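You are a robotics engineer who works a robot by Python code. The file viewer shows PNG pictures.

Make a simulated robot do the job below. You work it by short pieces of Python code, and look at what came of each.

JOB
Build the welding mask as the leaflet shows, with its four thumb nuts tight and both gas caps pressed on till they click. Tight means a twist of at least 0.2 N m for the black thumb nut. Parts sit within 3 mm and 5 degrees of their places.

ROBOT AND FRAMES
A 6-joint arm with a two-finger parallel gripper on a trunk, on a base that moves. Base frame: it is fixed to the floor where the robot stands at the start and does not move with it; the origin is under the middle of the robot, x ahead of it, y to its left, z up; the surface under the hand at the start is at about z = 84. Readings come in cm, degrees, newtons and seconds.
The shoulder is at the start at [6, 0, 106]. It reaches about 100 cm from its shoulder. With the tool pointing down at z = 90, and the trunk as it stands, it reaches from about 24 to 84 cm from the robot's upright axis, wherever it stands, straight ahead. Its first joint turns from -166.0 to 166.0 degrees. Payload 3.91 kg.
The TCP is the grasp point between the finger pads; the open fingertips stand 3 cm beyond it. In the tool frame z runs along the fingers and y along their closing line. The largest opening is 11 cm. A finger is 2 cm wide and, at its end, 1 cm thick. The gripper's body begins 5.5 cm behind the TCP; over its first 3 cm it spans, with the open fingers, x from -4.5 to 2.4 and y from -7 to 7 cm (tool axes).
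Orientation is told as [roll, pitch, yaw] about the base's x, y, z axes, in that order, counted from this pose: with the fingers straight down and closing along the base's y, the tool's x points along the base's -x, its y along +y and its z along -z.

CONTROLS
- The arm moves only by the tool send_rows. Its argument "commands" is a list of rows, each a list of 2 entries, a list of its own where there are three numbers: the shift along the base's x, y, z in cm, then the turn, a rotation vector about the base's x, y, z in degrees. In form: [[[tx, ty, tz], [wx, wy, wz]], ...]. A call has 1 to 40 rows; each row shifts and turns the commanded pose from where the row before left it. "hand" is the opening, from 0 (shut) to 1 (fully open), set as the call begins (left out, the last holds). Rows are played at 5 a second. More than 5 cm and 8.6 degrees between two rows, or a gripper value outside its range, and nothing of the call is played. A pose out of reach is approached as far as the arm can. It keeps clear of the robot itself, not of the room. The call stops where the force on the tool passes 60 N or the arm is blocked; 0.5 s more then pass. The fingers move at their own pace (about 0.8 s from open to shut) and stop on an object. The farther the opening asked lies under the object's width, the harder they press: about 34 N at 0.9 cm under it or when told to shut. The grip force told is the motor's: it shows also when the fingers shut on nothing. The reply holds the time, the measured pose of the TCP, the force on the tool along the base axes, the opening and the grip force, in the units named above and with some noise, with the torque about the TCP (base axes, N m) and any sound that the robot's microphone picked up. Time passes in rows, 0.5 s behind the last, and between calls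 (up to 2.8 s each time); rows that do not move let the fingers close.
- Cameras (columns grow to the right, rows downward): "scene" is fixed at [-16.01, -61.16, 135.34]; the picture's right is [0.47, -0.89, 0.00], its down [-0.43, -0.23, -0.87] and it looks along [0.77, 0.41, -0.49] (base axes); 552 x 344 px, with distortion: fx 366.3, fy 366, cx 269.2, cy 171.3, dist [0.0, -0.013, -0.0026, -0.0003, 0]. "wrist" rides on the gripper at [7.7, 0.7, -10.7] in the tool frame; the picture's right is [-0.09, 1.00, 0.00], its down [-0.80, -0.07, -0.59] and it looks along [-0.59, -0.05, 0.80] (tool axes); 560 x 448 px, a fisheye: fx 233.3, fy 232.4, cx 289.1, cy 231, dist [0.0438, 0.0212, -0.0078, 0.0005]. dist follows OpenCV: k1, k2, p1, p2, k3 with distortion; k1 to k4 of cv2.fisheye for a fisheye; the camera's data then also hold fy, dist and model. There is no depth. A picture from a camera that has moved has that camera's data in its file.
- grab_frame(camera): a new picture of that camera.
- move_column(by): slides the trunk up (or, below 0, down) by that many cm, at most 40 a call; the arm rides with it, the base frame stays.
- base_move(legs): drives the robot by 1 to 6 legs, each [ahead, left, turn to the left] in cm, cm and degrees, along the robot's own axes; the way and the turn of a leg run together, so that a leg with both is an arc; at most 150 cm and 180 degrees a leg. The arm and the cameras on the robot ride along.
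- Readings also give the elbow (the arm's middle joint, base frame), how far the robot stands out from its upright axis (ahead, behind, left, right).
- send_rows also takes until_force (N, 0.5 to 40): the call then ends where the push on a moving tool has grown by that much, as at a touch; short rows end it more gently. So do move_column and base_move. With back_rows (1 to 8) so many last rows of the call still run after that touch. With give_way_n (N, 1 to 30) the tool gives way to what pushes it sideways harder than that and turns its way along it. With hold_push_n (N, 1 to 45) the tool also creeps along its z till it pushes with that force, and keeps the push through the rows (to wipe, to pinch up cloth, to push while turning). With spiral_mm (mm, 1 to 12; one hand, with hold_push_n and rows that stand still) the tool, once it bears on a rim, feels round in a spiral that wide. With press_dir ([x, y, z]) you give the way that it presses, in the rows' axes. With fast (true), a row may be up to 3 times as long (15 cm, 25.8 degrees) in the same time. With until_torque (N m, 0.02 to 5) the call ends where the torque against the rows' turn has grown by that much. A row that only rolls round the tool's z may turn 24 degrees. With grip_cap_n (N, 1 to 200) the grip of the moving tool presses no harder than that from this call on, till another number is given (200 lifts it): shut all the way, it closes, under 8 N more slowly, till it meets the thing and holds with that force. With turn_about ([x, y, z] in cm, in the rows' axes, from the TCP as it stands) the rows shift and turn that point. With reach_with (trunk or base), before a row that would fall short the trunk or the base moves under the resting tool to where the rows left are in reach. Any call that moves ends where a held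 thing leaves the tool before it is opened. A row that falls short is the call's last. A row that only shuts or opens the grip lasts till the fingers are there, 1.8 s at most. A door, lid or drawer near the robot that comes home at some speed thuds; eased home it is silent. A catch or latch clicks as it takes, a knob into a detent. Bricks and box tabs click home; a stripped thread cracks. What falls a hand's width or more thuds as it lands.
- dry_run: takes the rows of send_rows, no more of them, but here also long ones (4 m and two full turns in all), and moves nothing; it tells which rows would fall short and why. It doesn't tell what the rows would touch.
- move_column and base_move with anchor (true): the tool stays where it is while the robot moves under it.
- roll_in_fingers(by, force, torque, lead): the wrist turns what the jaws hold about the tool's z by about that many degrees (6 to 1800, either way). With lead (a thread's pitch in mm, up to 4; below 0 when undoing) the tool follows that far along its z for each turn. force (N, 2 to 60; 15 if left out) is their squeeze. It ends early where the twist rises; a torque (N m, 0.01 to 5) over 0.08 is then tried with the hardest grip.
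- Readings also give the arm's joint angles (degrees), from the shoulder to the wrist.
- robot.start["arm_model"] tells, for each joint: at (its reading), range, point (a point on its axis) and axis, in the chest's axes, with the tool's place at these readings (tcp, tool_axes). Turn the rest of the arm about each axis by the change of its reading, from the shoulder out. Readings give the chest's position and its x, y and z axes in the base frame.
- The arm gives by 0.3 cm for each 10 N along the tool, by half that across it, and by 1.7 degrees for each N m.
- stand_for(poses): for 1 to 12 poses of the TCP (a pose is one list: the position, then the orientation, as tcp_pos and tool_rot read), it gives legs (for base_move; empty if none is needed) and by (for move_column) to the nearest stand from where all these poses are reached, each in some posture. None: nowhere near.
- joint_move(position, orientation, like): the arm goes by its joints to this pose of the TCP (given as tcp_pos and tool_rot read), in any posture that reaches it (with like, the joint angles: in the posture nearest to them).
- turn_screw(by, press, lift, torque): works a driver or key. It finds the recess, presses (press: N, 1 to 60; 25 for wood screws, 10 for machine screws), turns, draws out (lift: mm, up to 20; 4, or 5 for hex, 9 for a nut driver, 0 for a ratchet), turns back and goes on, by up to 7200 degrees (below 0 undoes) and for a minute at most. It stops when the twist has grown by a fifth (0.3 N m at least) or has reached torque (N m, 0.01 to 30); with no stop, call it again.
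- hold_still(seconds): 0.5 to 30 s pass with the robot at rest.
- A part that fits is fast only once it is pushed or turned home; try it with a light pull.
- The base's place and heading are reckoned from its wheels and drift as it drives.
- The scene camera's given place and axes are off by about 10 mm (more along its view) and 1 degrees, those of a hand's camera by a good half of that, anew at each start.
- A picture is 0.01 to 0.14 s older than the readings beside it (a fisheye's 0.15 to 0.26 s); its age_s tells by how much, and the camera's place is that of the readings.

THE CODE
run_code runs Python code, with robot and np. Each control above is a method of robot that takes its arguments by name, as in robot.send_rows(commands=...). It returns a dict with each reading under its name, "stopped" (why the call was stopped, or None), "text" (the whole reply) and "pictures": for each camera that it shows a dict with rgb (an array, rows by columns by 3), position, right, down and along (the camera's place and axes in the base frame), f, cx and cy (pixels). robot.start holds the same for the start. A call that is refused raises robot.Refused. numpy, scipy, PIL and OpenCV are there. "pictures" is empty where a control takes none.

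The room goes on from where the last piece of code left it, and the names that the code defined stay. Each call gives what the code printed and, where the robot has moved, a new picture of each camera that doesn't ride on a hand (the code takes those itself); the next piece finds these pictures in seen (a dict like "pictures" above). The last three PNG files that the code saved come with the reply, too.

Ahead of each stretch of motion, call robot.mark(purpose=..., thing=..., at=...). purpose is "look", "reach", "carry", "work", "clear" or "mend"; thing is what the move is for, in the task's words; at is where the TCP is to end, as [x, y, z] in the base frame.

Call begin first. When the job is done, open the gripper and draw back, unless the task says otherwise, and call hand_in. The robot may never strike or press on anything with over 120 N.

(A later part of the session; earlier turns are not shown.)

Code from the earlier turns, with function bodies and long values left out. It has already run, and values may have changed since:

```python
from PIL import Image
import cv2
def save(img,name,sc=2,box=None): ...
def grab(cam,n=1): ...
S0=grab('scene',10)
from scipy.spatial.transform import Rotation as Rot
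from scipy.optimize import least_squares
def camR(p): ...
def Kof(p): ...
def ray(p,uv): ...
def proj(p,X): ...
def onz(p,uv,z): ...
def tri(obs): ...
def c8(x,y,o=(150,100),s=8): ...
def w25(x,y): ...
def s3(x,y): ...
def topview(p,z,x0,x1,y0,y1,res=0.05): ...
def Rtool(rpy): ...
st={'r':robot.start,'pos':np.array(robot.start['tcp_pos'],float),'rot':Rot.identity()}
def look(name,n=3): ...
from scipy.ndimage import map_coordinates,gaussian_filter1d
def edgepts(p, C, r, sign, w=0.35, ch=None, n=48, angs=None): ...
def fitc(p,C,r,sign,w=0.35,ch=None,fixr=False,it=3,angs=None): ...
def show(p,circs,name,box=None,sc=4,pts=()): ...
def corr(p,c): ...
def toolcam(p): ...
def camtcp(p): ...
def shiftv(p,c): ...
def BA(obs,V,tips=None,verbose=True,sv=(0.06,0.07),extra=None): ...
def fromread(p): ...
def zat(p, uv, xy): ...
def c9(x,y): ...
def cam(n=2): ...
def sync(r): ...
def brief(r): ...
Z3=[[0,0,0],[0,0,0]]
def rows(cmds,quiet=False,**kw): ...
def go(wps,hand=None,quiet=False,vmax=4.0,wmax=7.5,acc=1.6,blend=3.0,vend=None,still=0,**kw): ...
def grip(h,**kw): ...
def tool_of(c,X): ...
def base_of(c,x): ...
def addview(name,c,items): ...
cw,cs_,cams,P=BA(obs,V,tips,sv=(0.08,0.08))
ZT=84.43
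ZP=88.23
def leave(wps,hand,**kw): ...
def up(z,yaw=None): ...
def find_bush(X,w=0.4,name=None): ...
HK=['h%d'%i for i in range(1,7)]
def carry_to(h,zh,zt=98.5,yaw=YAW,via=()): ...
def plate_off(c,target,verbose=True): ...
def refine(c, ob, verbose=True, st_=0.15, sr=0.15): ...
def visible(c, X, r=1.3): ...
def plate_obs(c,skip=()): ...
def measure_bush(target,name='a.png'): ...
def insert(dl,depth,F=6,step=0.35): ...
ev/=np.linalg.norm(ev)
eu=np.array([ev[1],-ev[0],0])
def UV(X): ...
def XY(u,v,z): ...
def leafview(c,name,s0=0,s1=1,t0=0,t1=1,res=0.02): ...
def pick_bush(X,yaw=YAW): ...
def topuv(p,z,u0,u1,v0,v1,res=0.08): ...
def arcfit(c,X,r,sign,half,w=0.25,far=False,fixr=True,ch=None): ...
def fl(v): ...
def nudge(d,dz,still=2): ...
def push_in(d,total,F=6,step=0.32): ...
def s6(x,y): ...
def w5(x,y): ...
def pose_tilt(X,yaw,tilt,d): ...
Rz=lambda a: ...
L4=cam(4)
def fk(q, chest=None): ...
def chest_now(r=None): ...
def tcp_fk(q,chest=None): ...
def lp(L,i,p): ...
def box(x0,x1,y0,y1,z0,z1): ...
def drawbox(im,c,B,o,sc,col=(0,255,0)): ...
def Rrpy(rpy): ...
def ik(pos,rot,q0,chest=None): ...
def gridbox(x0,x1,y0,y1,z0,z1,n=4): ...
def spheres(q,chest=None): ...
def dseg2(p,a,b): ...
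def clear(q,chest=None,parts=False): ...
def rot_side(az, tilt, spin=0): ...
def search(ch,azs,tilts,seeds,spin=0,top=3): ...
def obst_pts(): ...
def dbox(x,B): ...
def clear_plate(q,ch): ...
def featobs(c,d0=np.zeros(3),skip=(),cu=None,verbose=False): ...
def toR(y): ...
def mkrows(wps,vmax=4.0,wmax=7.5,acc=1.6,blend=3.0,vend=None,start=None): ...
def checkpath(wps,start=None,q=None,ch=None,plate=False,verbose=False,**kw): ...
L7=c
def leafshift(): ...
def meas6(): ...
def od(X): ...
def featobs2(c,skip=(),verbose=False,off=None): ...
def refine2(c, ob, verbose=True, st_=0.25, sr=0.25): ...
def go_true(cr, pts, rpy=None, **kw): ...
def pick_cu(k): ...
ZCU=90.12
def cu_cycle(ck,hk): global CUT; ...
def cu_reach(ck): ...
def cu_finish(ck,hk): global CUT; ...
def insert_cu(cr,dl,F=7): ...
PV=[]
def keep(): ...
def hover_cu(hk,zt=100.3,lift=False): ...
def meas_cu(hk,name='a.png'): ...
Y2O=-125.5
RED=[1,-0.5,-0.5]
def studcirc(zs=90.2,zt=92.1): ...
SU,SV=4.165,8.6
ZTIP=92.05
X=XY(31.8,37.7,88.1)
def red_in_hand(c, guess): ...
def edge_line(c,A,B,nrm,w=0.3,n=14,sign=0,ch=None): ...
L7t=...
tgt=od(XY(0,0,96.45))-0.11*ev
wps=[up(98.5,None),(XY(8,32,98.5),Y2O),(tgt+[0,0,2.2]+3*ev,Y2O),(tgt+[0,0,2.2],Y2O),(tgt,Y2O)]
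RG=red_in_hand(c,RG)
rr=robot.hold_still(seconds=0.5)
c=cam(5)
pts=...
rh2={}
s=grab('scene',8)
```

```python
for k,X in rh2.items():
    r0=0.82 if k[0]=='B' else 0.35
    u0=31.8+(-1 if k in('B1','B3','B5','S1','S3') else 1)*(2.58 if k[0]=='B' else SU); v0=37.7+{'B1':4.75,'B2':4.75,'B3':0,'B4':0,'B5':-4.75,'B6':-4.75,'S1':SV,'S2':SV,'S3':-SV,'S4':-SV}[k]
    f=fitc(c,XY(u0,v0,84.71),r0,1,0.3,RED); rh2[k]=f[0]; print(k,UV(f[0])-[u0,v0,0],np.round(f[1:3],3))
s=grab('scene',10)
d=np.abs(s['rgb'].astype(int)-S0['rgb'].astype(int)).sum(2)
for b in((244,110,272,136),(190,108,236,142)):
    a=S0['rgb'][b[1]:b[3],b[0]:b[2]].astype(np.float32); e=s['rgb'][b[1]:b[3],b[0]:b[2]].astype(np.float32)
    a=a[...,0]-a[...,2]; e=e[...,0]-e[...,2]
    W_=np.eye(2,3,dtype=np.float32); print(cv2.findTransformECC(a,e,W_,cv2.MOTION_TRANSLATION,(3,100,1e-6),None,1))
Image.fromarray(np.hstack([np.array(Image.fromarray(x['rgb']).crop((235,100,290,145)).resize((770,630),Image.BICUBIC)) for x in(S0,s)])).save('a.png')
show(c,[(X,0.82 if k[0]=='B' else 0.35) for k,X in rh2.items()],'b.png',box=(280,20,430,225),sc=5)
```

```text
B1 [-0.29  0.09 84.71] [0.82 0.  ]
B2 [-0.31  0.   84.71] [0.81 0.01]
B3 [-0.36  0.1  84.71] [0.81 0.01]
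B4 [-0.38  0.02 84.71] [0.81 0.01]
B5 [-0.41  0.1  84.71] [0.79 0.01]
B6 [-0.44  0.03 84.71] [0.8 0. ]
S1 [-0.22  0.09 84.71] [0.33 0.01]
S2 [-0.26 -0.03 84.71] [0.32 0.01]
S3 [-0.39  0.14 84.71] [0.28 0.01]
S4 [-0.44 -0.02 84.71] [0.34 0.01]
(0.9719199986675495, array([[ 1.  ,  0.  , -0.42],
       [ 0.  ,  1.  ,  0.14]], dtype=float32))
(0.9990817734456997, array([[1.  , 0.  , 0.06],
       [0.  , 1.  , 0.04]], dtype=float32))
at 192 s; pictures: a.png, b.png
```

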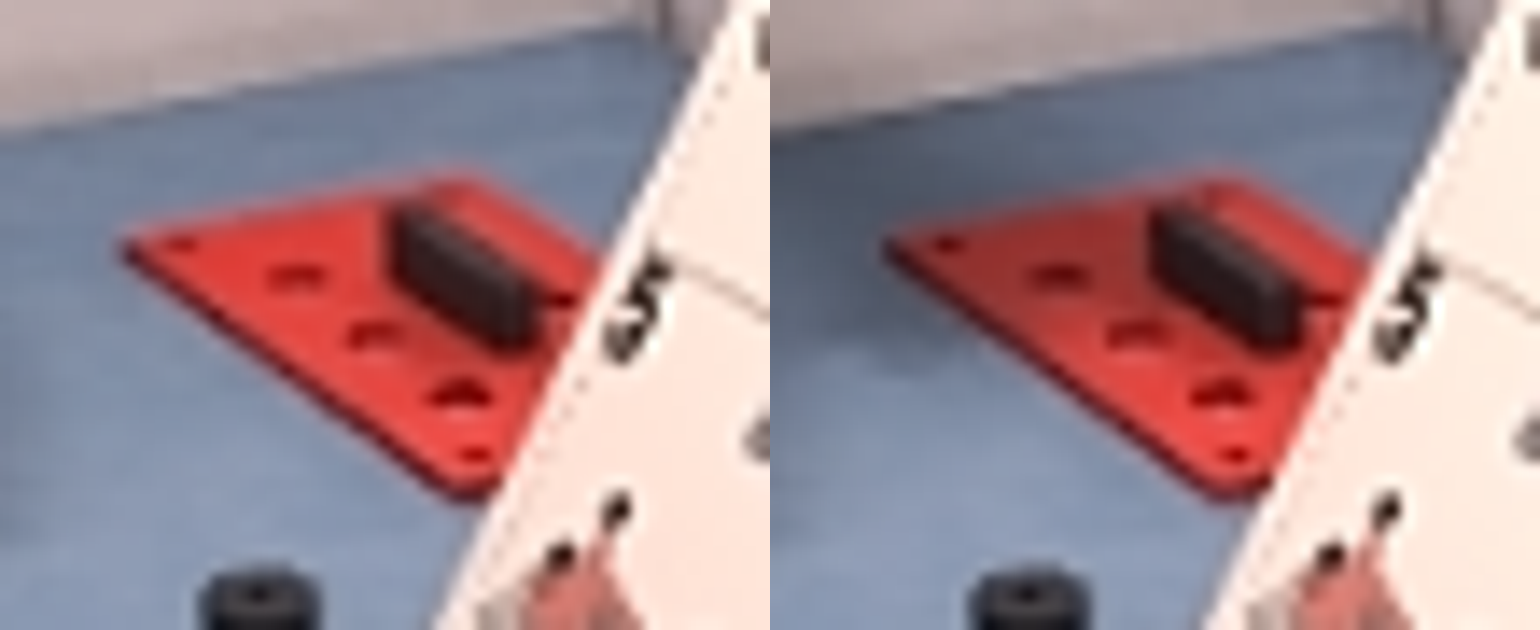

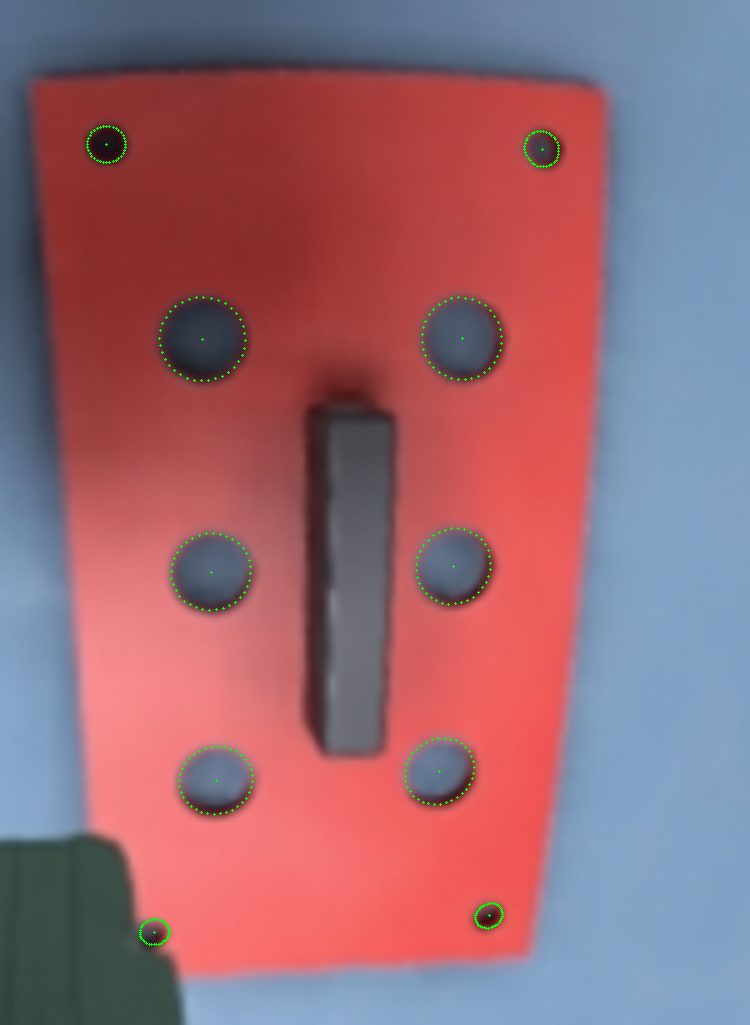

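```python
X=XY(31.45,37.75,88.0)
robot.mark(purpose='mend',thing='red plate',at=fl(X))
go([([X[0],X[1],95.5],-125.55),([X[0],X[1],91.5],-125.55)],hand=0.32,vmax=3,vend=0.9,still=2)
c=cam(3); g=red_in_hand(c,[0,0,c['tcp'][2]-84.71,0,0,0]); save(c['rgb'],'a.png',6,(220,110,365,250))
d=Rtool(c['rpy'])@np.array([g[0],g[1],g[2]-3.2])
go([(st['pos']+d*[1,1,0.4],-125.55-g[3]),(st['pos']+d,-125.55-g[3])],vmax=1.6,vend=0.6,quiet=True)
r=rows([Z3,Z3,Z3],hand=0.0); c=cam(3); RG=red_in_hand(c,[0,0,3.2,0,0,0])
r=rows([[[0,0,0.3],[0,0,0]]]*2+[Z3]*4,until_force=25)
c=cam(3); RG2=red_in_hand(c,RG)
save(c['rgb'],'b.png',2)
```

```text
t 193.7 tcp [99.91 -2.03 91.74] [  -0.    -0.  -125.6] F [0.6, 0.2, 0.3] M [-0.03, 0.0, 0.03] gap 3.5 grip 0.0 stopped None
   ['mean force: [0.09, 0.0, -0.2]']
  plate in hand [ 0.    0.13  6.95  0.32  0.04 -0.05] [0, 1, 2, 3] [-0.06 -0.05  0.08 -0.05 -0.01  0.04 -0.01  0.06]
t 196.0 tcp [100.22  -2.09  87.83] [   0.   -0. -126.] F [-0.2, 0.1, 0.0] M [0.24, -0.01, 0.01] gap 1.38 grip 34.3 stopped None
   ['mean force: [0.01, 0.02, -0.01]']
  plate in hand [-0.01  0.01  3.12 -0.01  0.02  0.1 ] [0, 1, 2, 3] [-0.05 -0.2   0.14  0.07 -0.04  0.1  -0.04  0.03]
t 197.4 tcp [100.18  -2.18  88.22] [  -0.1    0.  -126.1] F [0.3, 0.1, -3.0] M [-0.01, 0.01, -0.03] gap 1.38 grip 34.0 stopped None
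   ['mean force: [-0.41, 0.16, -3.62]']
  plate in hand [ 0.    0.01  3.1   0.08 -0.    0.08] [0, 1, 2, 3] [ 0.03 -0.18  0.14  0.12 -0.08  0.04 -0.09  0.02]
at 197 s; pictures: scene, a.png, b.png
```

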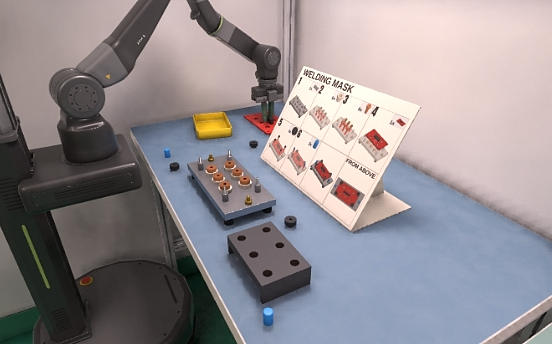

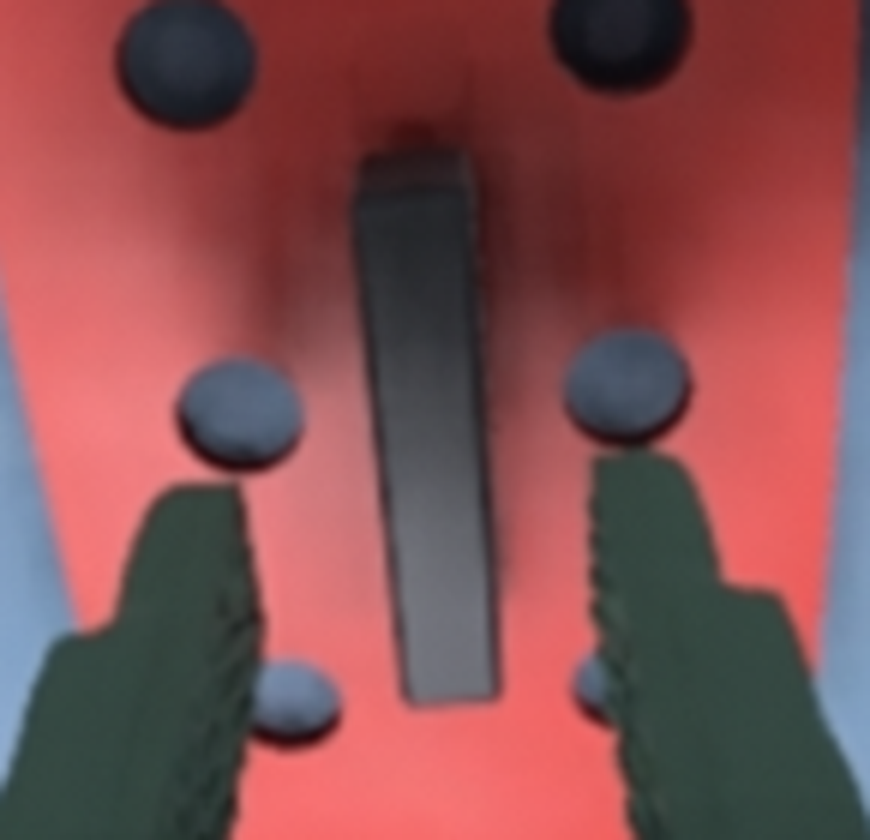

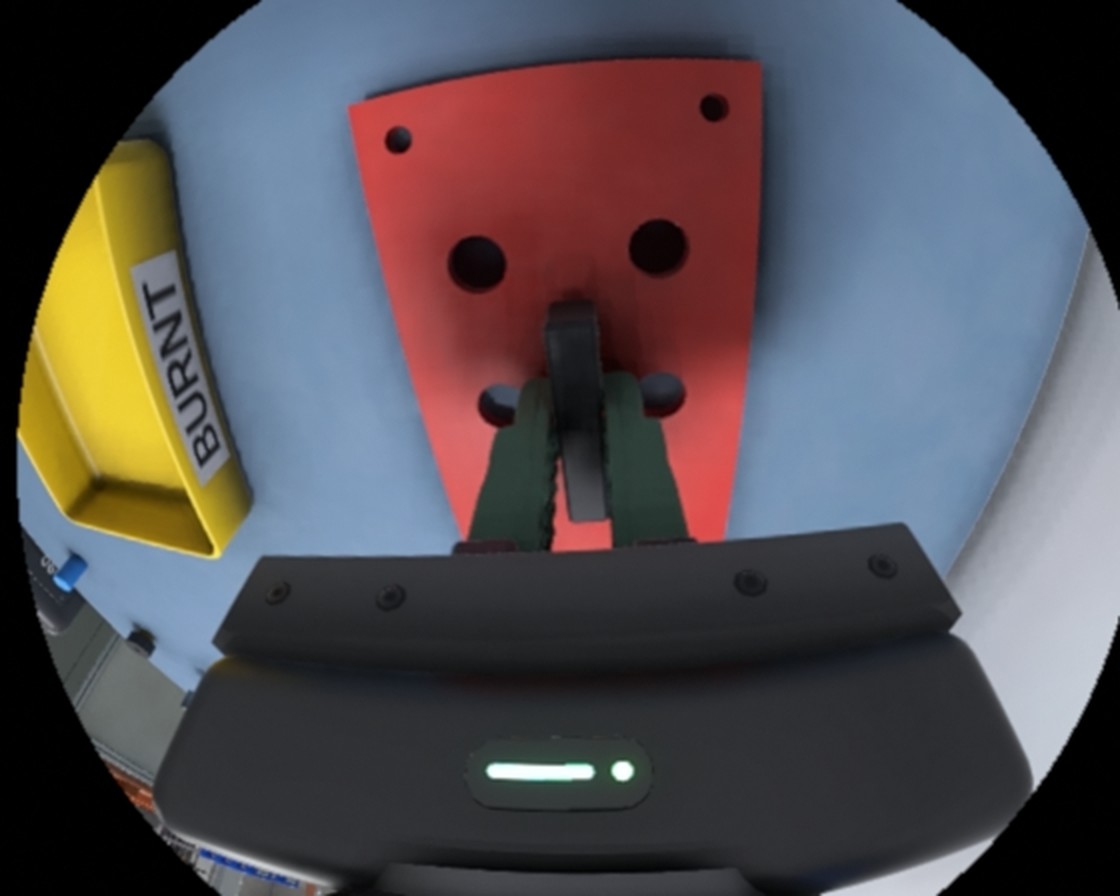

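```python
robot.mark(purpose='carry',thing='red plate',at=fl(od(XY(0,0,93.7))))
r=go([up(92.5,None)],vmax=1.0,acc=0.35,vend=0.6,still=2)
assert r['stopped'] is None
c=cam(2); RG2=red_in_hand(c,RG)
assert abs(RG2[2]-RG[2])<0.12
tgt=od(XY(0,0,96.2))
wps=[(XY(29,37,96.5),Y2O),(XY(9,29,97.3),Y2O),(tgt+[0,0,1.1]+2*ev,Y2O),(tgt+[0,0,1.1],Y2O),(tgt,Y2O)]
r=go(wps,blend=5,vmax=2.6,acc=0.5,vend=0.45,still=3)
assert r['stopped'] is None
c=cam(4); save(c['rgb'],'a.png',2.5); RG2=red_in_hand(c,RG)
s=grab('scene',4); save(s['rgb'],'b.png',9,(170,120,300,230))
```

```text
t 199.3 tcp [100.26  -2.24  92.81] [  -0.    -0.  -125.9] F [-0.8, 0.0, -3.6] M [0.06, -0.01, 0.03] gap 1.38 grip 34.0 stopped None
   ['mean force: [0.37, -0.13, -3.64]']
  plate in hand [-0.    0.01  3.37  0.12  0.61  0.28] [0, 1, 2, 3] [-0.07  0.17  0.05  0.14  0.16 -0.16 -0.14 -0.15]
Traceback (most recent call last):
  File "code73", line 6, in <module>
    assert abs(RG2[2]-RG[2])<0.12
           ^^^^^^^^^^^^^^^^^^^^^^
AssertionError
at 199 s; pictures: scene
```

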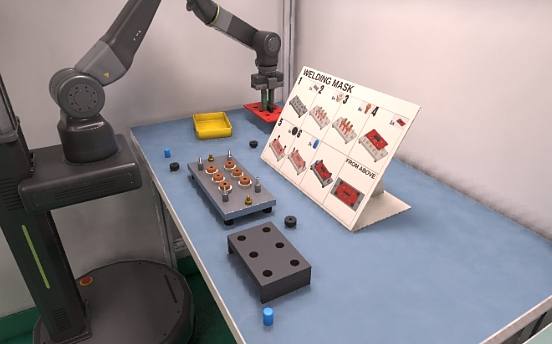

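```python
prev=np.array(Image.open('b.png').resize((560,448),Image.LANCZOS))
c=cam(4); print(red_in_hand(c,RG))
A_=np.array(Image.fromarray(prev).crop((160,20,400,280)).resize((720,780),Image.BICUBIC)); B_=np.array(Image.fromarray(c['rgb']).crop((160,20,400,280)).resize((720,780),Image.BICUBIC))
Image.fromarray(np.hstack([A_,B_])).save('a.png')
Image.fromarray(np.dstack([A_[...,0],B_[...,0],B_[...,0]])).resize((1296,1404),Image.BICUBIC).save('c.png')
s=grab('scene',8); save(s['rgb'],'d.png',18,(235,75,300,135))
```

```text
plate in hand [-0.    0.01  3.37  0.12  0.66  0.27] [0, 1, 2, 3] [-0.11  0.15  0.09  0.13  0.17 -0.14 -0.14 -0.14]
[-0.    0.01  3.37  0.12  0.66  0.27]
at 199 s; pictures: a.png, c.png, d.png
```

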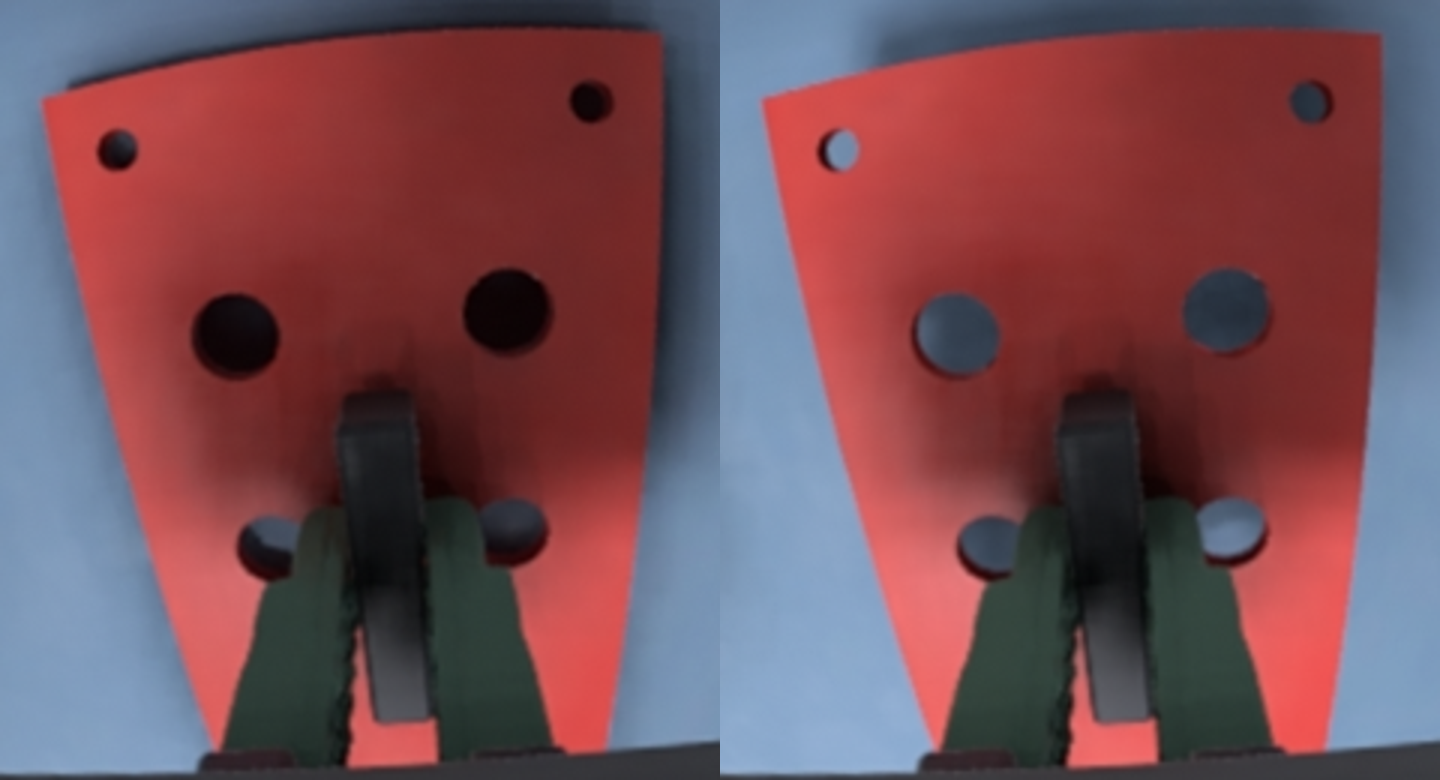

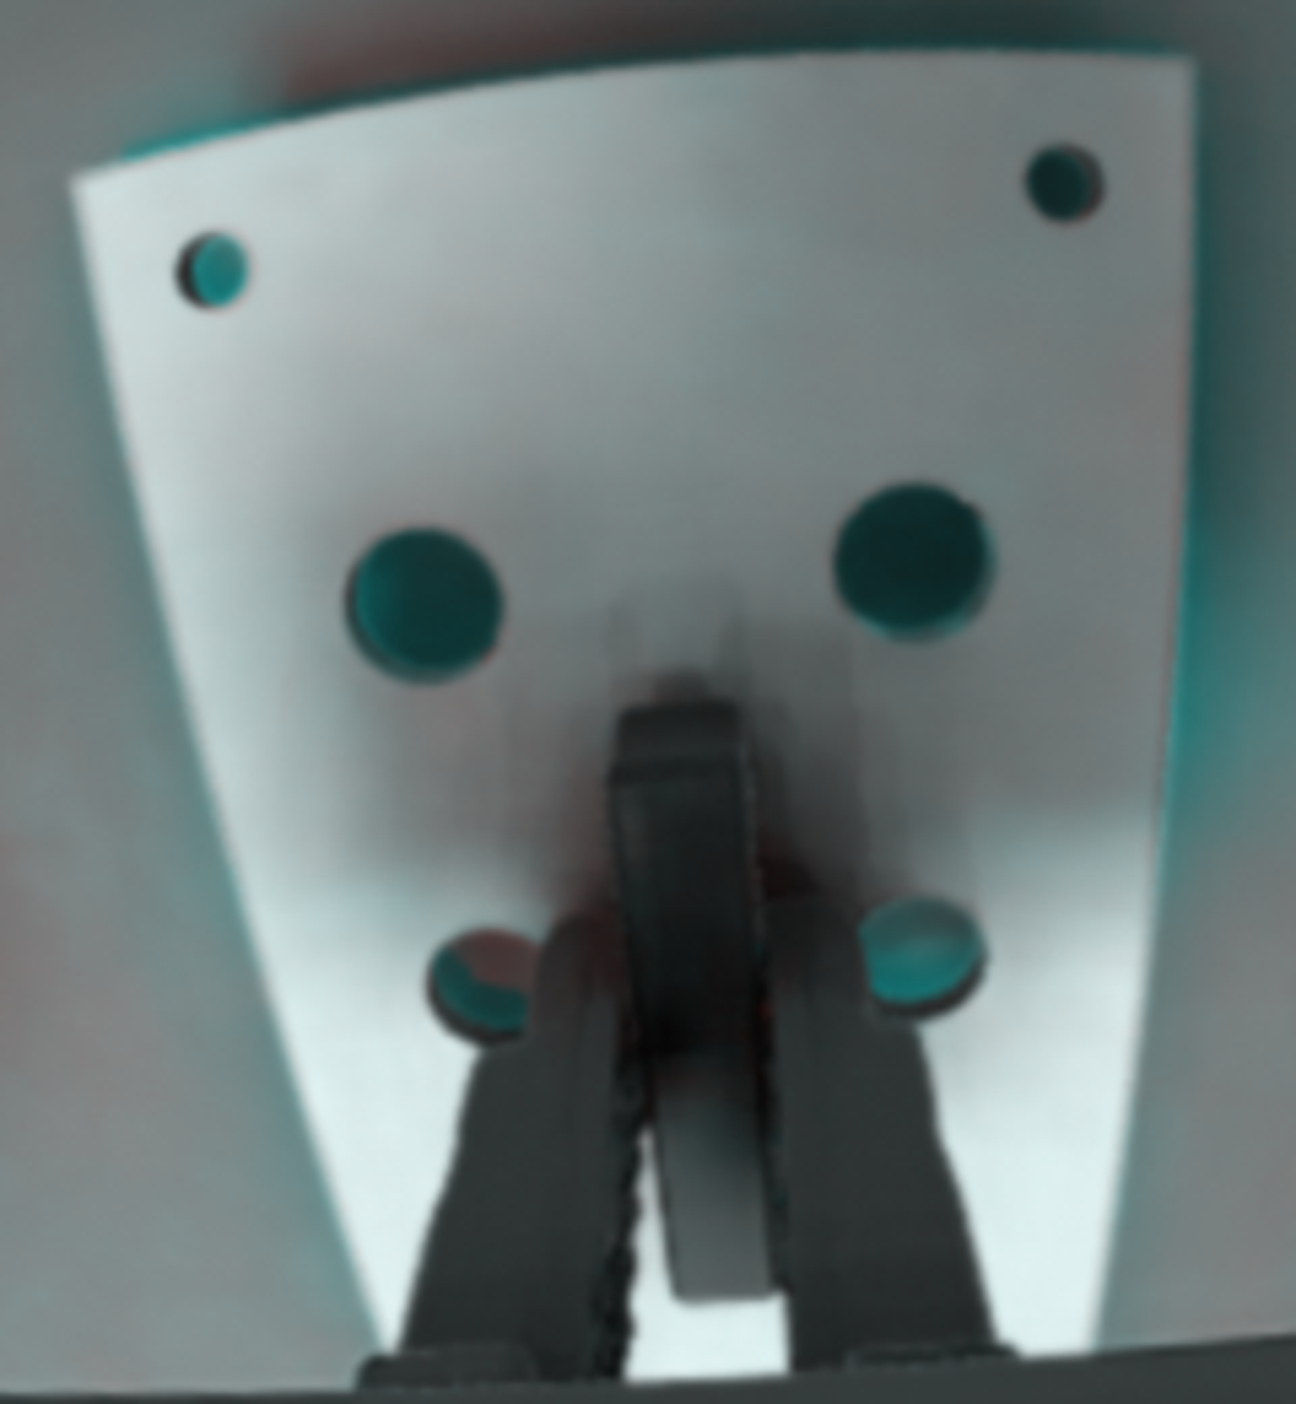

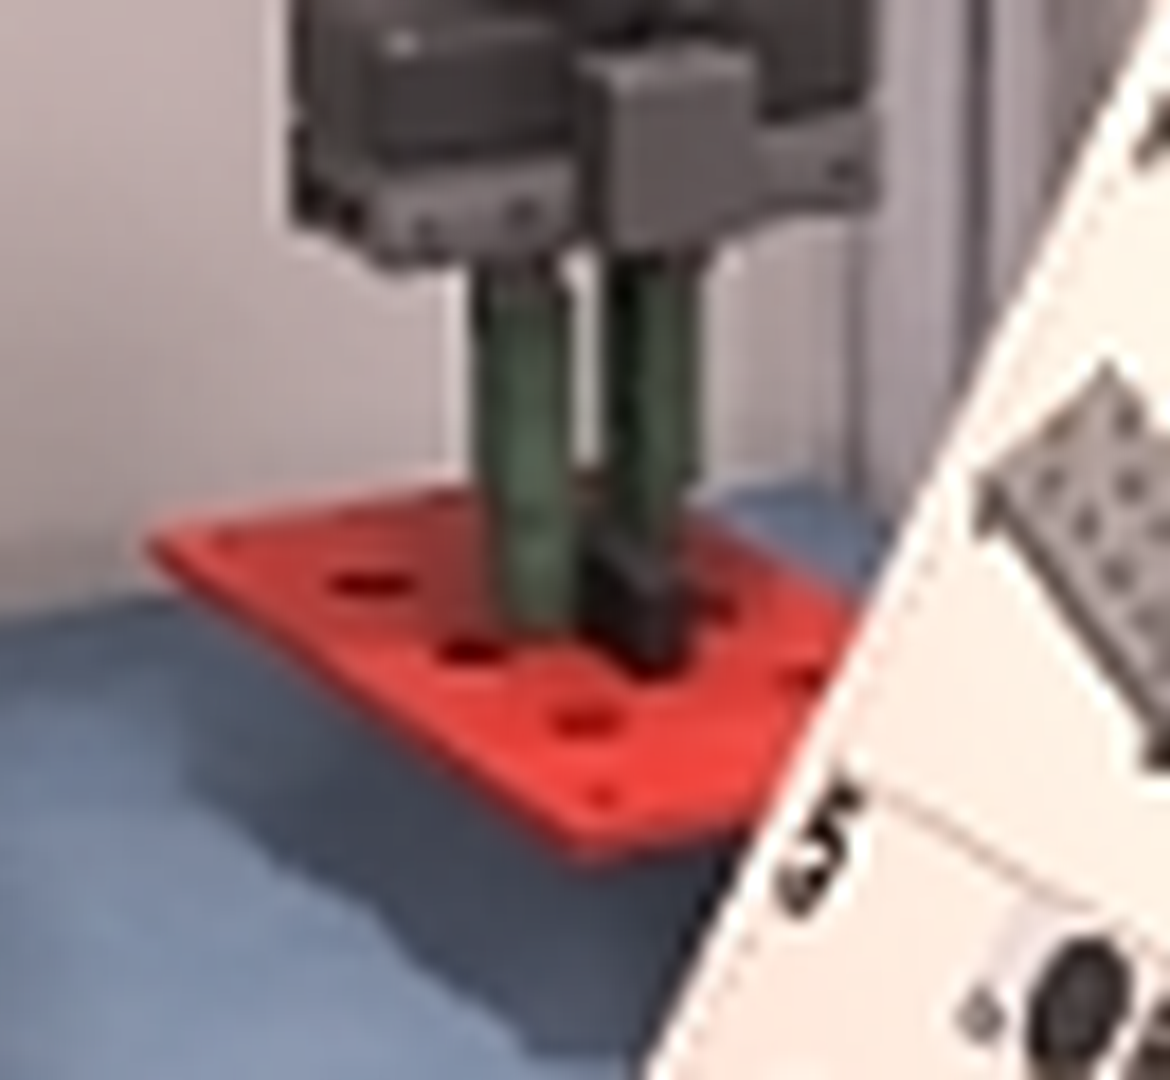

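```python
RREF=c['rgb'].copy()
def red_moved(c):
    b=(185,25,390,150); f=lambda im:np.clip((im[b[1]:b[3],b[0]:b[2]].astype(np.float32)@np.float32([1,-1,0]))/(im[b[1]:b[3],b[0]:b[2]].astype(np.float32).sum(2)+30),0,0.2)
    return cv2.findTransformECC(f(RREF),f(c['rgb']),np.eye(2,3,dtype=np.float32),cv2.MOTION_AFFINE,(3,100,1e-6),None,3)[1].round(3).tolist()
tgt=od(XY(0,0,96.1))
wps=[(XY(29,37,96.5),Y2O),(XY(9,29,97.3),Y2O),(tgt+[0,0,1.2]+2*ev,Y2O),(tgt+[0,0,1.2],Y2O),(tgt,Y2O)]
r=go(wps,blend=5,vmax=2.8,acc=0.55,vend=0.45,still=3)
assert r['stopped'] is None
c=cam(4); save(c['rgb'],'a.png',2.5); print(red_moved(c))
s=grab('scene',4); save(s['rgb'],'b.png',9,(170,120,300,230))
```

```text
t 205.8 tcp [ 51.96 -15.07  95.91] [  -0.1    0.1 -125.4] F [0.5, 0.8, -2.0] M [-0.01, -0.04, 0.04] gap 1.38 grip 33.5 stopped None
   ['mean force: [-0.15, -0.05, -3.56]']
[[1.0, -0.004999999888241291, 0.17100000381469727], [0.0020000000949949026, 1.0049999952316284, 0.3970000147819519]]
at 206 s; pictures: scene, a.png, b.png
```

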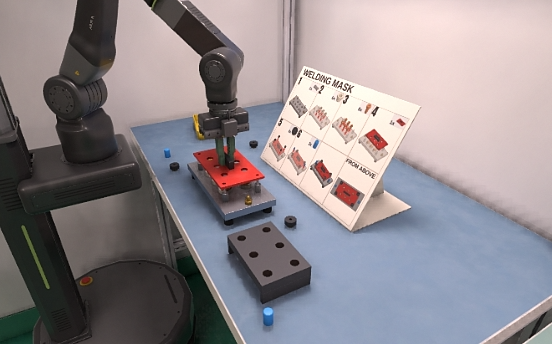

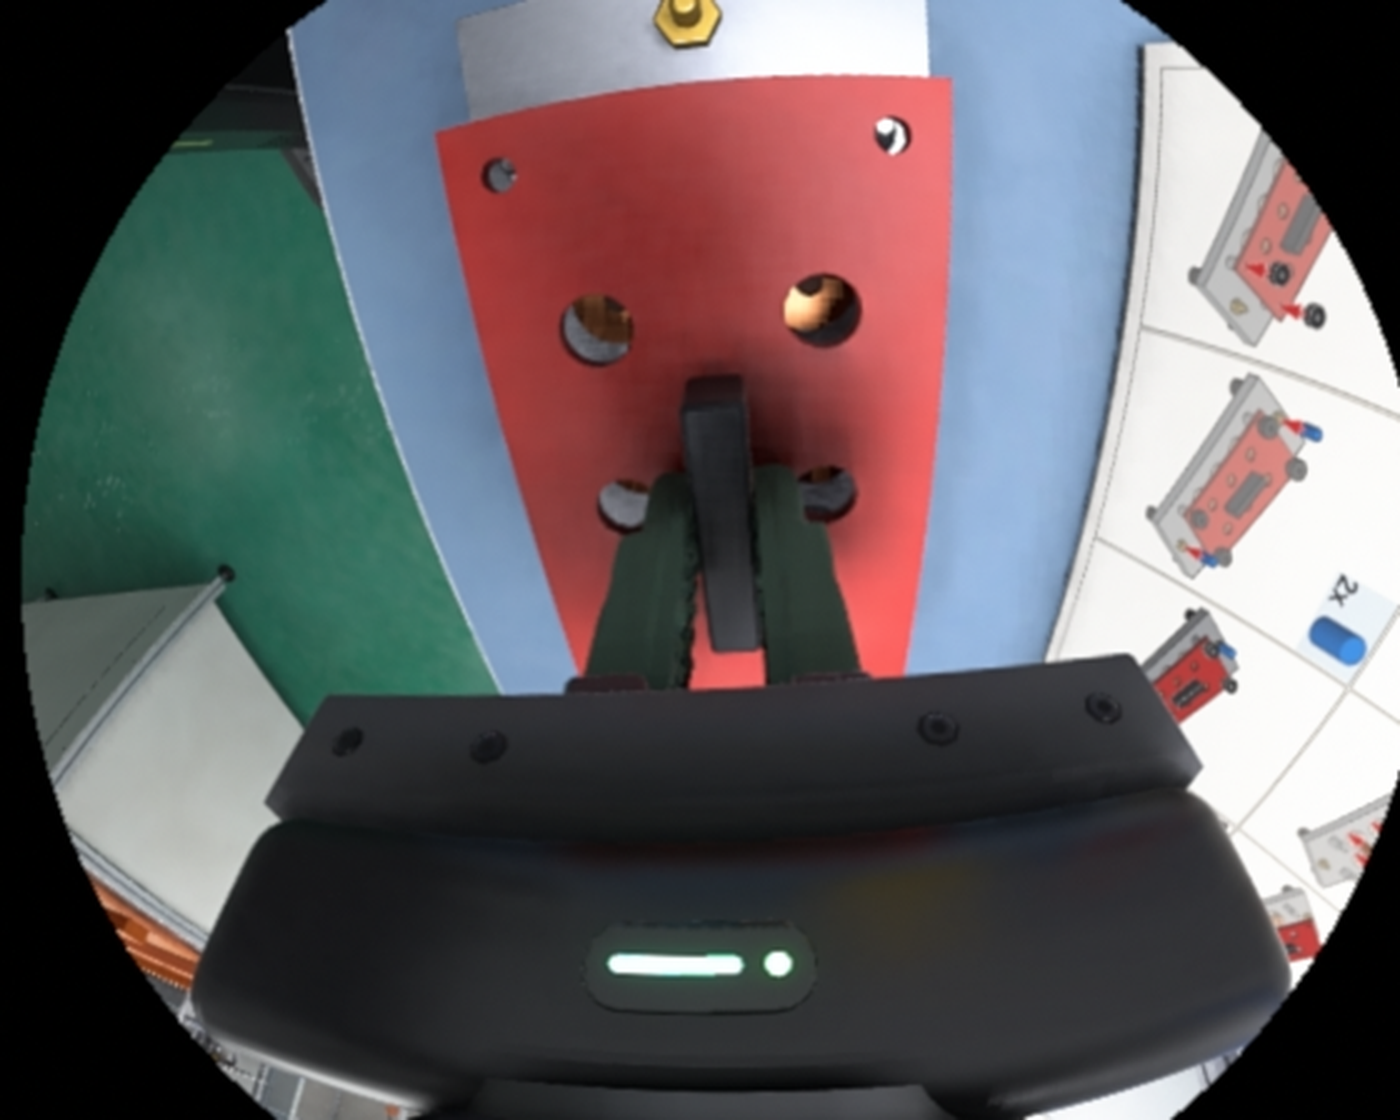

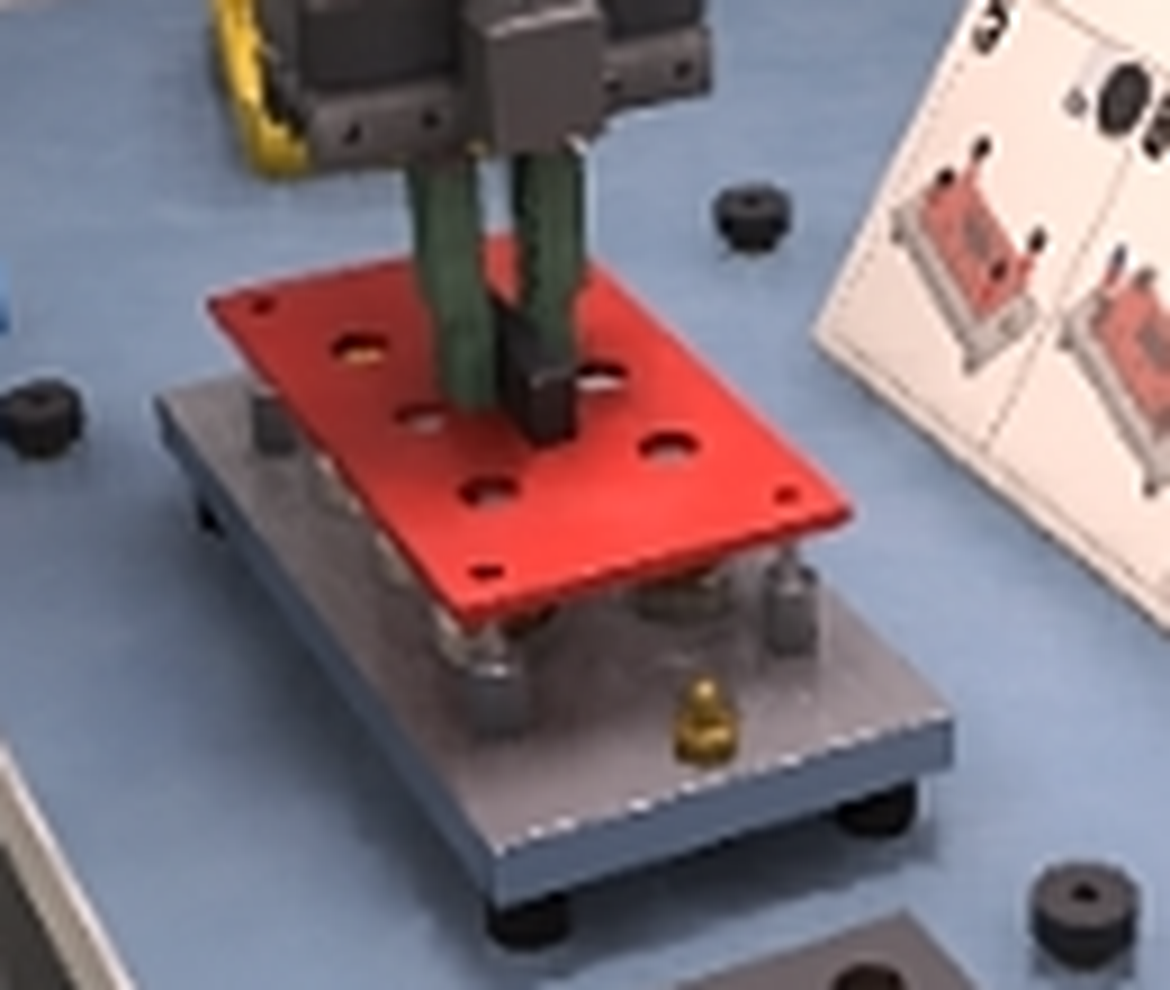

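```python
RH1=c
def linefit(cc,u,v0,v1,z,sign,w=0.4,ch=None,n=16):
    e=edge_line(cc,XY(u,v0,z),XY(u,v1,z),eu,w=w,n=n,sign=sign,ch=ch)
    if len(e)<5: return None
    vs=np.array([v0+(v1-v0)*x[0] for x in e]); us=np.array([u+x[1] for x in e]); p=np.polyfit(vs,us,1)
    return p,np.std(us-np.polyval(p,vs)),len(e)
print(len(PV))
for i,cc in enumerate(PV):
    a=linefit(cc,-14.85,-10,10,ZT,1); b=linefit(cc,-6.42,-11,11,ZP,1,0.25,[1,0,-0.6])
    print(i,UV(cc['tcp']),'table',None if a is None else (round(np.degrees(a[0][0]),2),round(a[0][1],2),round(a[1],3),a[2]),'base front',None if b is None else (round(np.degrees(b[0][0]),2),round(b[0][1],2),round(b[1],3),b[2]))
c0=refine2(c,[])
a=linefit(c0,-14.85,-4,12,ZT,1); print('now table',np.degrees(a[0][0]),a[0][1],a[1:])
for u,sg in((-6.4,1),(6.4,-1)):
    e=edge_line(c0,XY(u,11.2,ZP),XY(u,13.2,ZP),eu,w=0.4,n=8,sign=sg,ch=[1,0,-0.6]); print(u,np.round([x[1] for x in e],2))
e=edge_line(c0,XY(-6.2,13.6,ZP),XY(-4.5,13.6,ZP),ev,w=0.4,n=8,sign=-1,ch=[1,0,-0.6]); print('left',np.round([x[1] for x in e],2))
cir=[(XY(su*SU,SV,ZTIP),0.28) for su in(-1,1)]+[(XY(su*2.58,4.75,ZCU),0.36) for su in(-1,1)]+[(XY(su*2.58,4.75,ZCU),1.29) for su in(-1,1)]+[(XY(0,12.1,90.4),0.3),(XY(0,12.1,88.9),0.85)]
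show(c0,cir,'a.png',box=(170,0,395,160),sc=7)
show(PV[1],[(XY(0,12.1,90.4),0.3),(XY(0,12.1,88.9),0.85),(XY(0,12.1,ZP),0.85)],'b.png',sc=10)
```

```text
8
0 [ 2.66 -0.1  92.46] table None base front (np.float64(-0.28), np.float64(-6.44), np.float64(0.005), 16)
1 [ 2.44  4.66 92.41] table None base front (np.float64(-0.27), np.float64(-6.42), np.float64(0.006), 16)
2 [-2.35 -4.74 97.32] table (np.float64(-0.02), np.float64(-14.84), np.float64(0.005), 16) base front (np.float64(0.02), np.float64(-6.48), np.float64(0.005), 16)
3 [-2.63 -4.8  92.56] table (np.float64(-0.06), np.float64(-14.82), np.float64(0.005), 16) base front (np.float64(0.0), np.float64(-6.47), np.float64(0.007), 16)
4 [-2.46  0.13 97.5 ] table (np.float64(0.07), np.float64(-14.82), np.float64(0.009), 16) base front (np.float64(0.09), np.float64(-6.46), np.float64(0.015), 16)
5 [-2.45 -0.03 92.45] table (np.float64(0.05), np.float64(-14.7), np.float64(0.005), 16) base front (np.float64(0.04), np.float64(-6.41), np.float64(0.008), 16)
6 [-2.58  4.78 97.14] table (np.float64(-0.14), np.float64(-14.9), np.float64(0.006), 16) base front (np.float64(-0.17), np.float64(-6.53), np.float64(0.011), 16)
7 [-2.81  4.96 92.66] table (np.float64(-0.09), np.float64(-14.88), np.float64(0.003), 16) base front (np.float64(-0.15), np.float64(-6.54), np.float64(0.008), 16)
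now table 0.0965285422019226 -14.855380446791154 (np.float64(0.010629089977175963), 16)
-6.4 [-0.17 -0.16 -0.17 -0.17 -0.17 -0.15 -0.16 -0.16]
6.4 [-0.07 -0.07 -0.06 -0.06 -0.07 -0.07 -0.07]
left [0.35 0.35 0.34 0.35 0.34 0.34]
at 206 s; pictures: a.png, b.png
```

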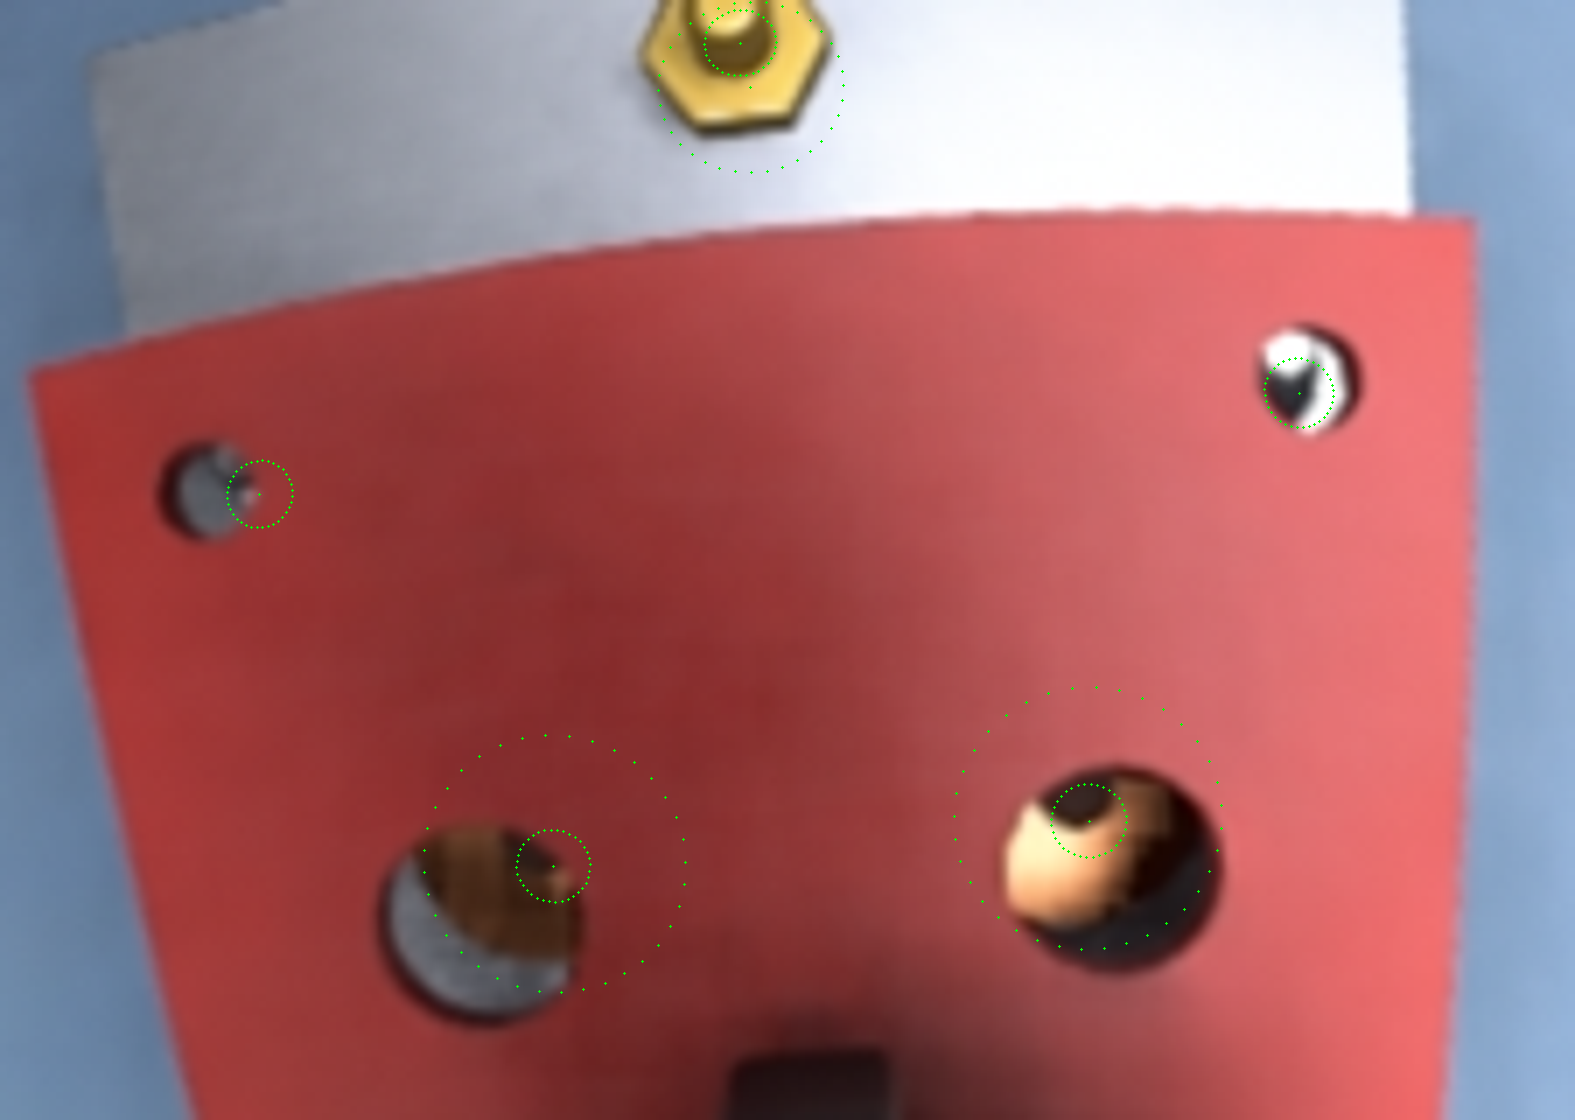

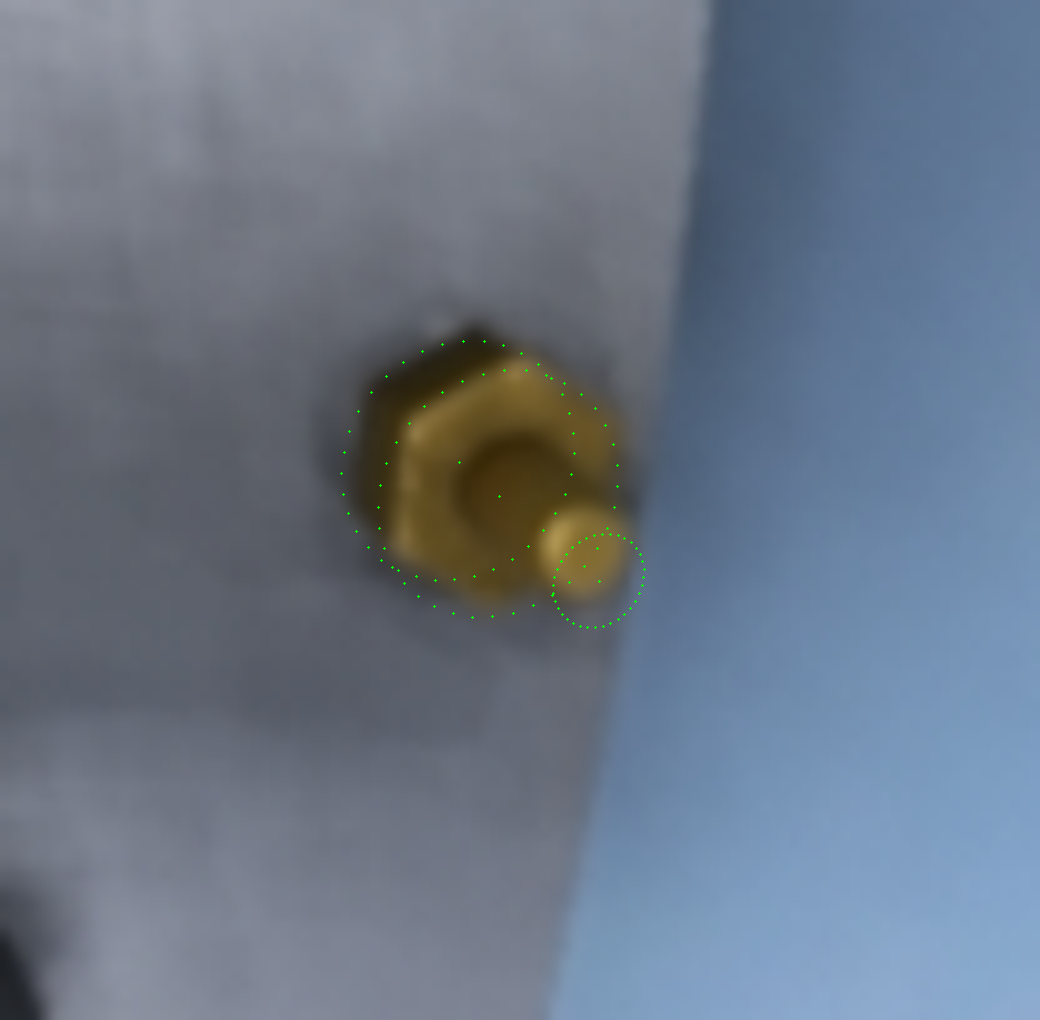

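```python
BL=13.66
def red_vs_base(c):
    c0=refine2(c,[]); zr=base_of(c0,[0,0,3.11])[2]; t=UV(c0['tcp']); out={}
    a=linefit(c0,-14.85,-4,12,ZT,1); ang_b=-np.degrees(a[0][0])
    ef=np.median([x[1] for x in edge_line(c0,XY(-6.45,11.6,ZP),XY(-6.45,13.2,ZP),eu,w=0.4,n=8,sign=1,ch=[1,0,-0.6])]); eb=np.median([x[1] for x in edge_line(c0,XY(6.45,11.6,ZP),XY(6.45,13.2,ZP),eu,w=0.4,n=8,sign=-1,ch=[1,0,-0.6])])
    el=[x[1] for x in edge_line(c0,XY(-6.2,13.9,ZP),XY(-4.5,13.9,ZP),ev,w=0.4,n=8,sign=-1,ch=[1,0,-0.6])]
    bu=(ef+eb)/2+np.radians(ang_b)*12.4; bv=(13.9+np.median(el)-BL+np.radians(ang_b)*5.4) if el else np.nan
    f1=linefit(c0,t[0]-5.5,t[1]-2,t[1]+9.3,zr,1,0.35,[1,-1,0]); f2=linefit(c0,t[0]+5.5,t[1]-2,t[1]+9.3,zr,-1,0.35,[1,-1,0])
    ang_r=-np.degrees((f1[0][0]+f2[0][0])/2); ru=(np.polyval(f1[0],t[1])+np.polyval(f2[0],t[1]))/2
    rvv=UV(base_of(c0,RG[:3]))
    print('base',round(bu,3),round(bv,3),'ang',round(ang_b,2),'halfw',round(6.45+(eb-ef)/2,3),'| red',round(ru,3),rvv,'ang',round(ang_r,2),np.degrees([f1[0][0],f2[0][0]]),'width',round(f2[0][1]-f1[0][1],2),'rpy',c0['rpy'])
    return (bu-ru)*eu+(bv-rvv[1])*ev,ang_b-ang_r,zr
d,da,zr=red_vs_base(c); print(d,da,zr)
```

```text
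base -0.132 0.31 ang -0.1 halfw 6.448 | red -0.153 [-0.15  0.04 92.89] ang -0.09 [0.04 0.14] width 10.93 rpy [  -0.09    0.11 -124.93]
[0.17 0.21 0.  ] -0.003172750446177361 92.89661041465139
at 206 s; pictures: none, as the robot has not moved
```

```python
nudge(d,-0.12,still=3)
c=cam(4); d,da,zr=red_vs_base(c); print(d,da,zr)
save(c['rgb'],'a.png',7,(170,0,395,160))
```

```text
t 206.9 tcp [ 52.25 -14.87  95.82] [  -0.     0.2 -125.4] F [0.2, -0.3, -3.7] M [0.01, -0.05, -0.02] gap 1.38 grip 34.6 stopped None
   ['mean force: [-0.05, -0.07, -3.15]']
base -0.035 0.268 ang -0.13 halfw 6.459 | red -0.033 [-0.03  0.37 92.8 ] ang -0.11 [0.02 0.2 ] width 10.93 rpy [  -0.04    0.19 -124.94]
[-0.06 -0.09 -0.  ] -0.02101043752838712 92.8052940014422
at 207 s; pictures: scene, a.png
```

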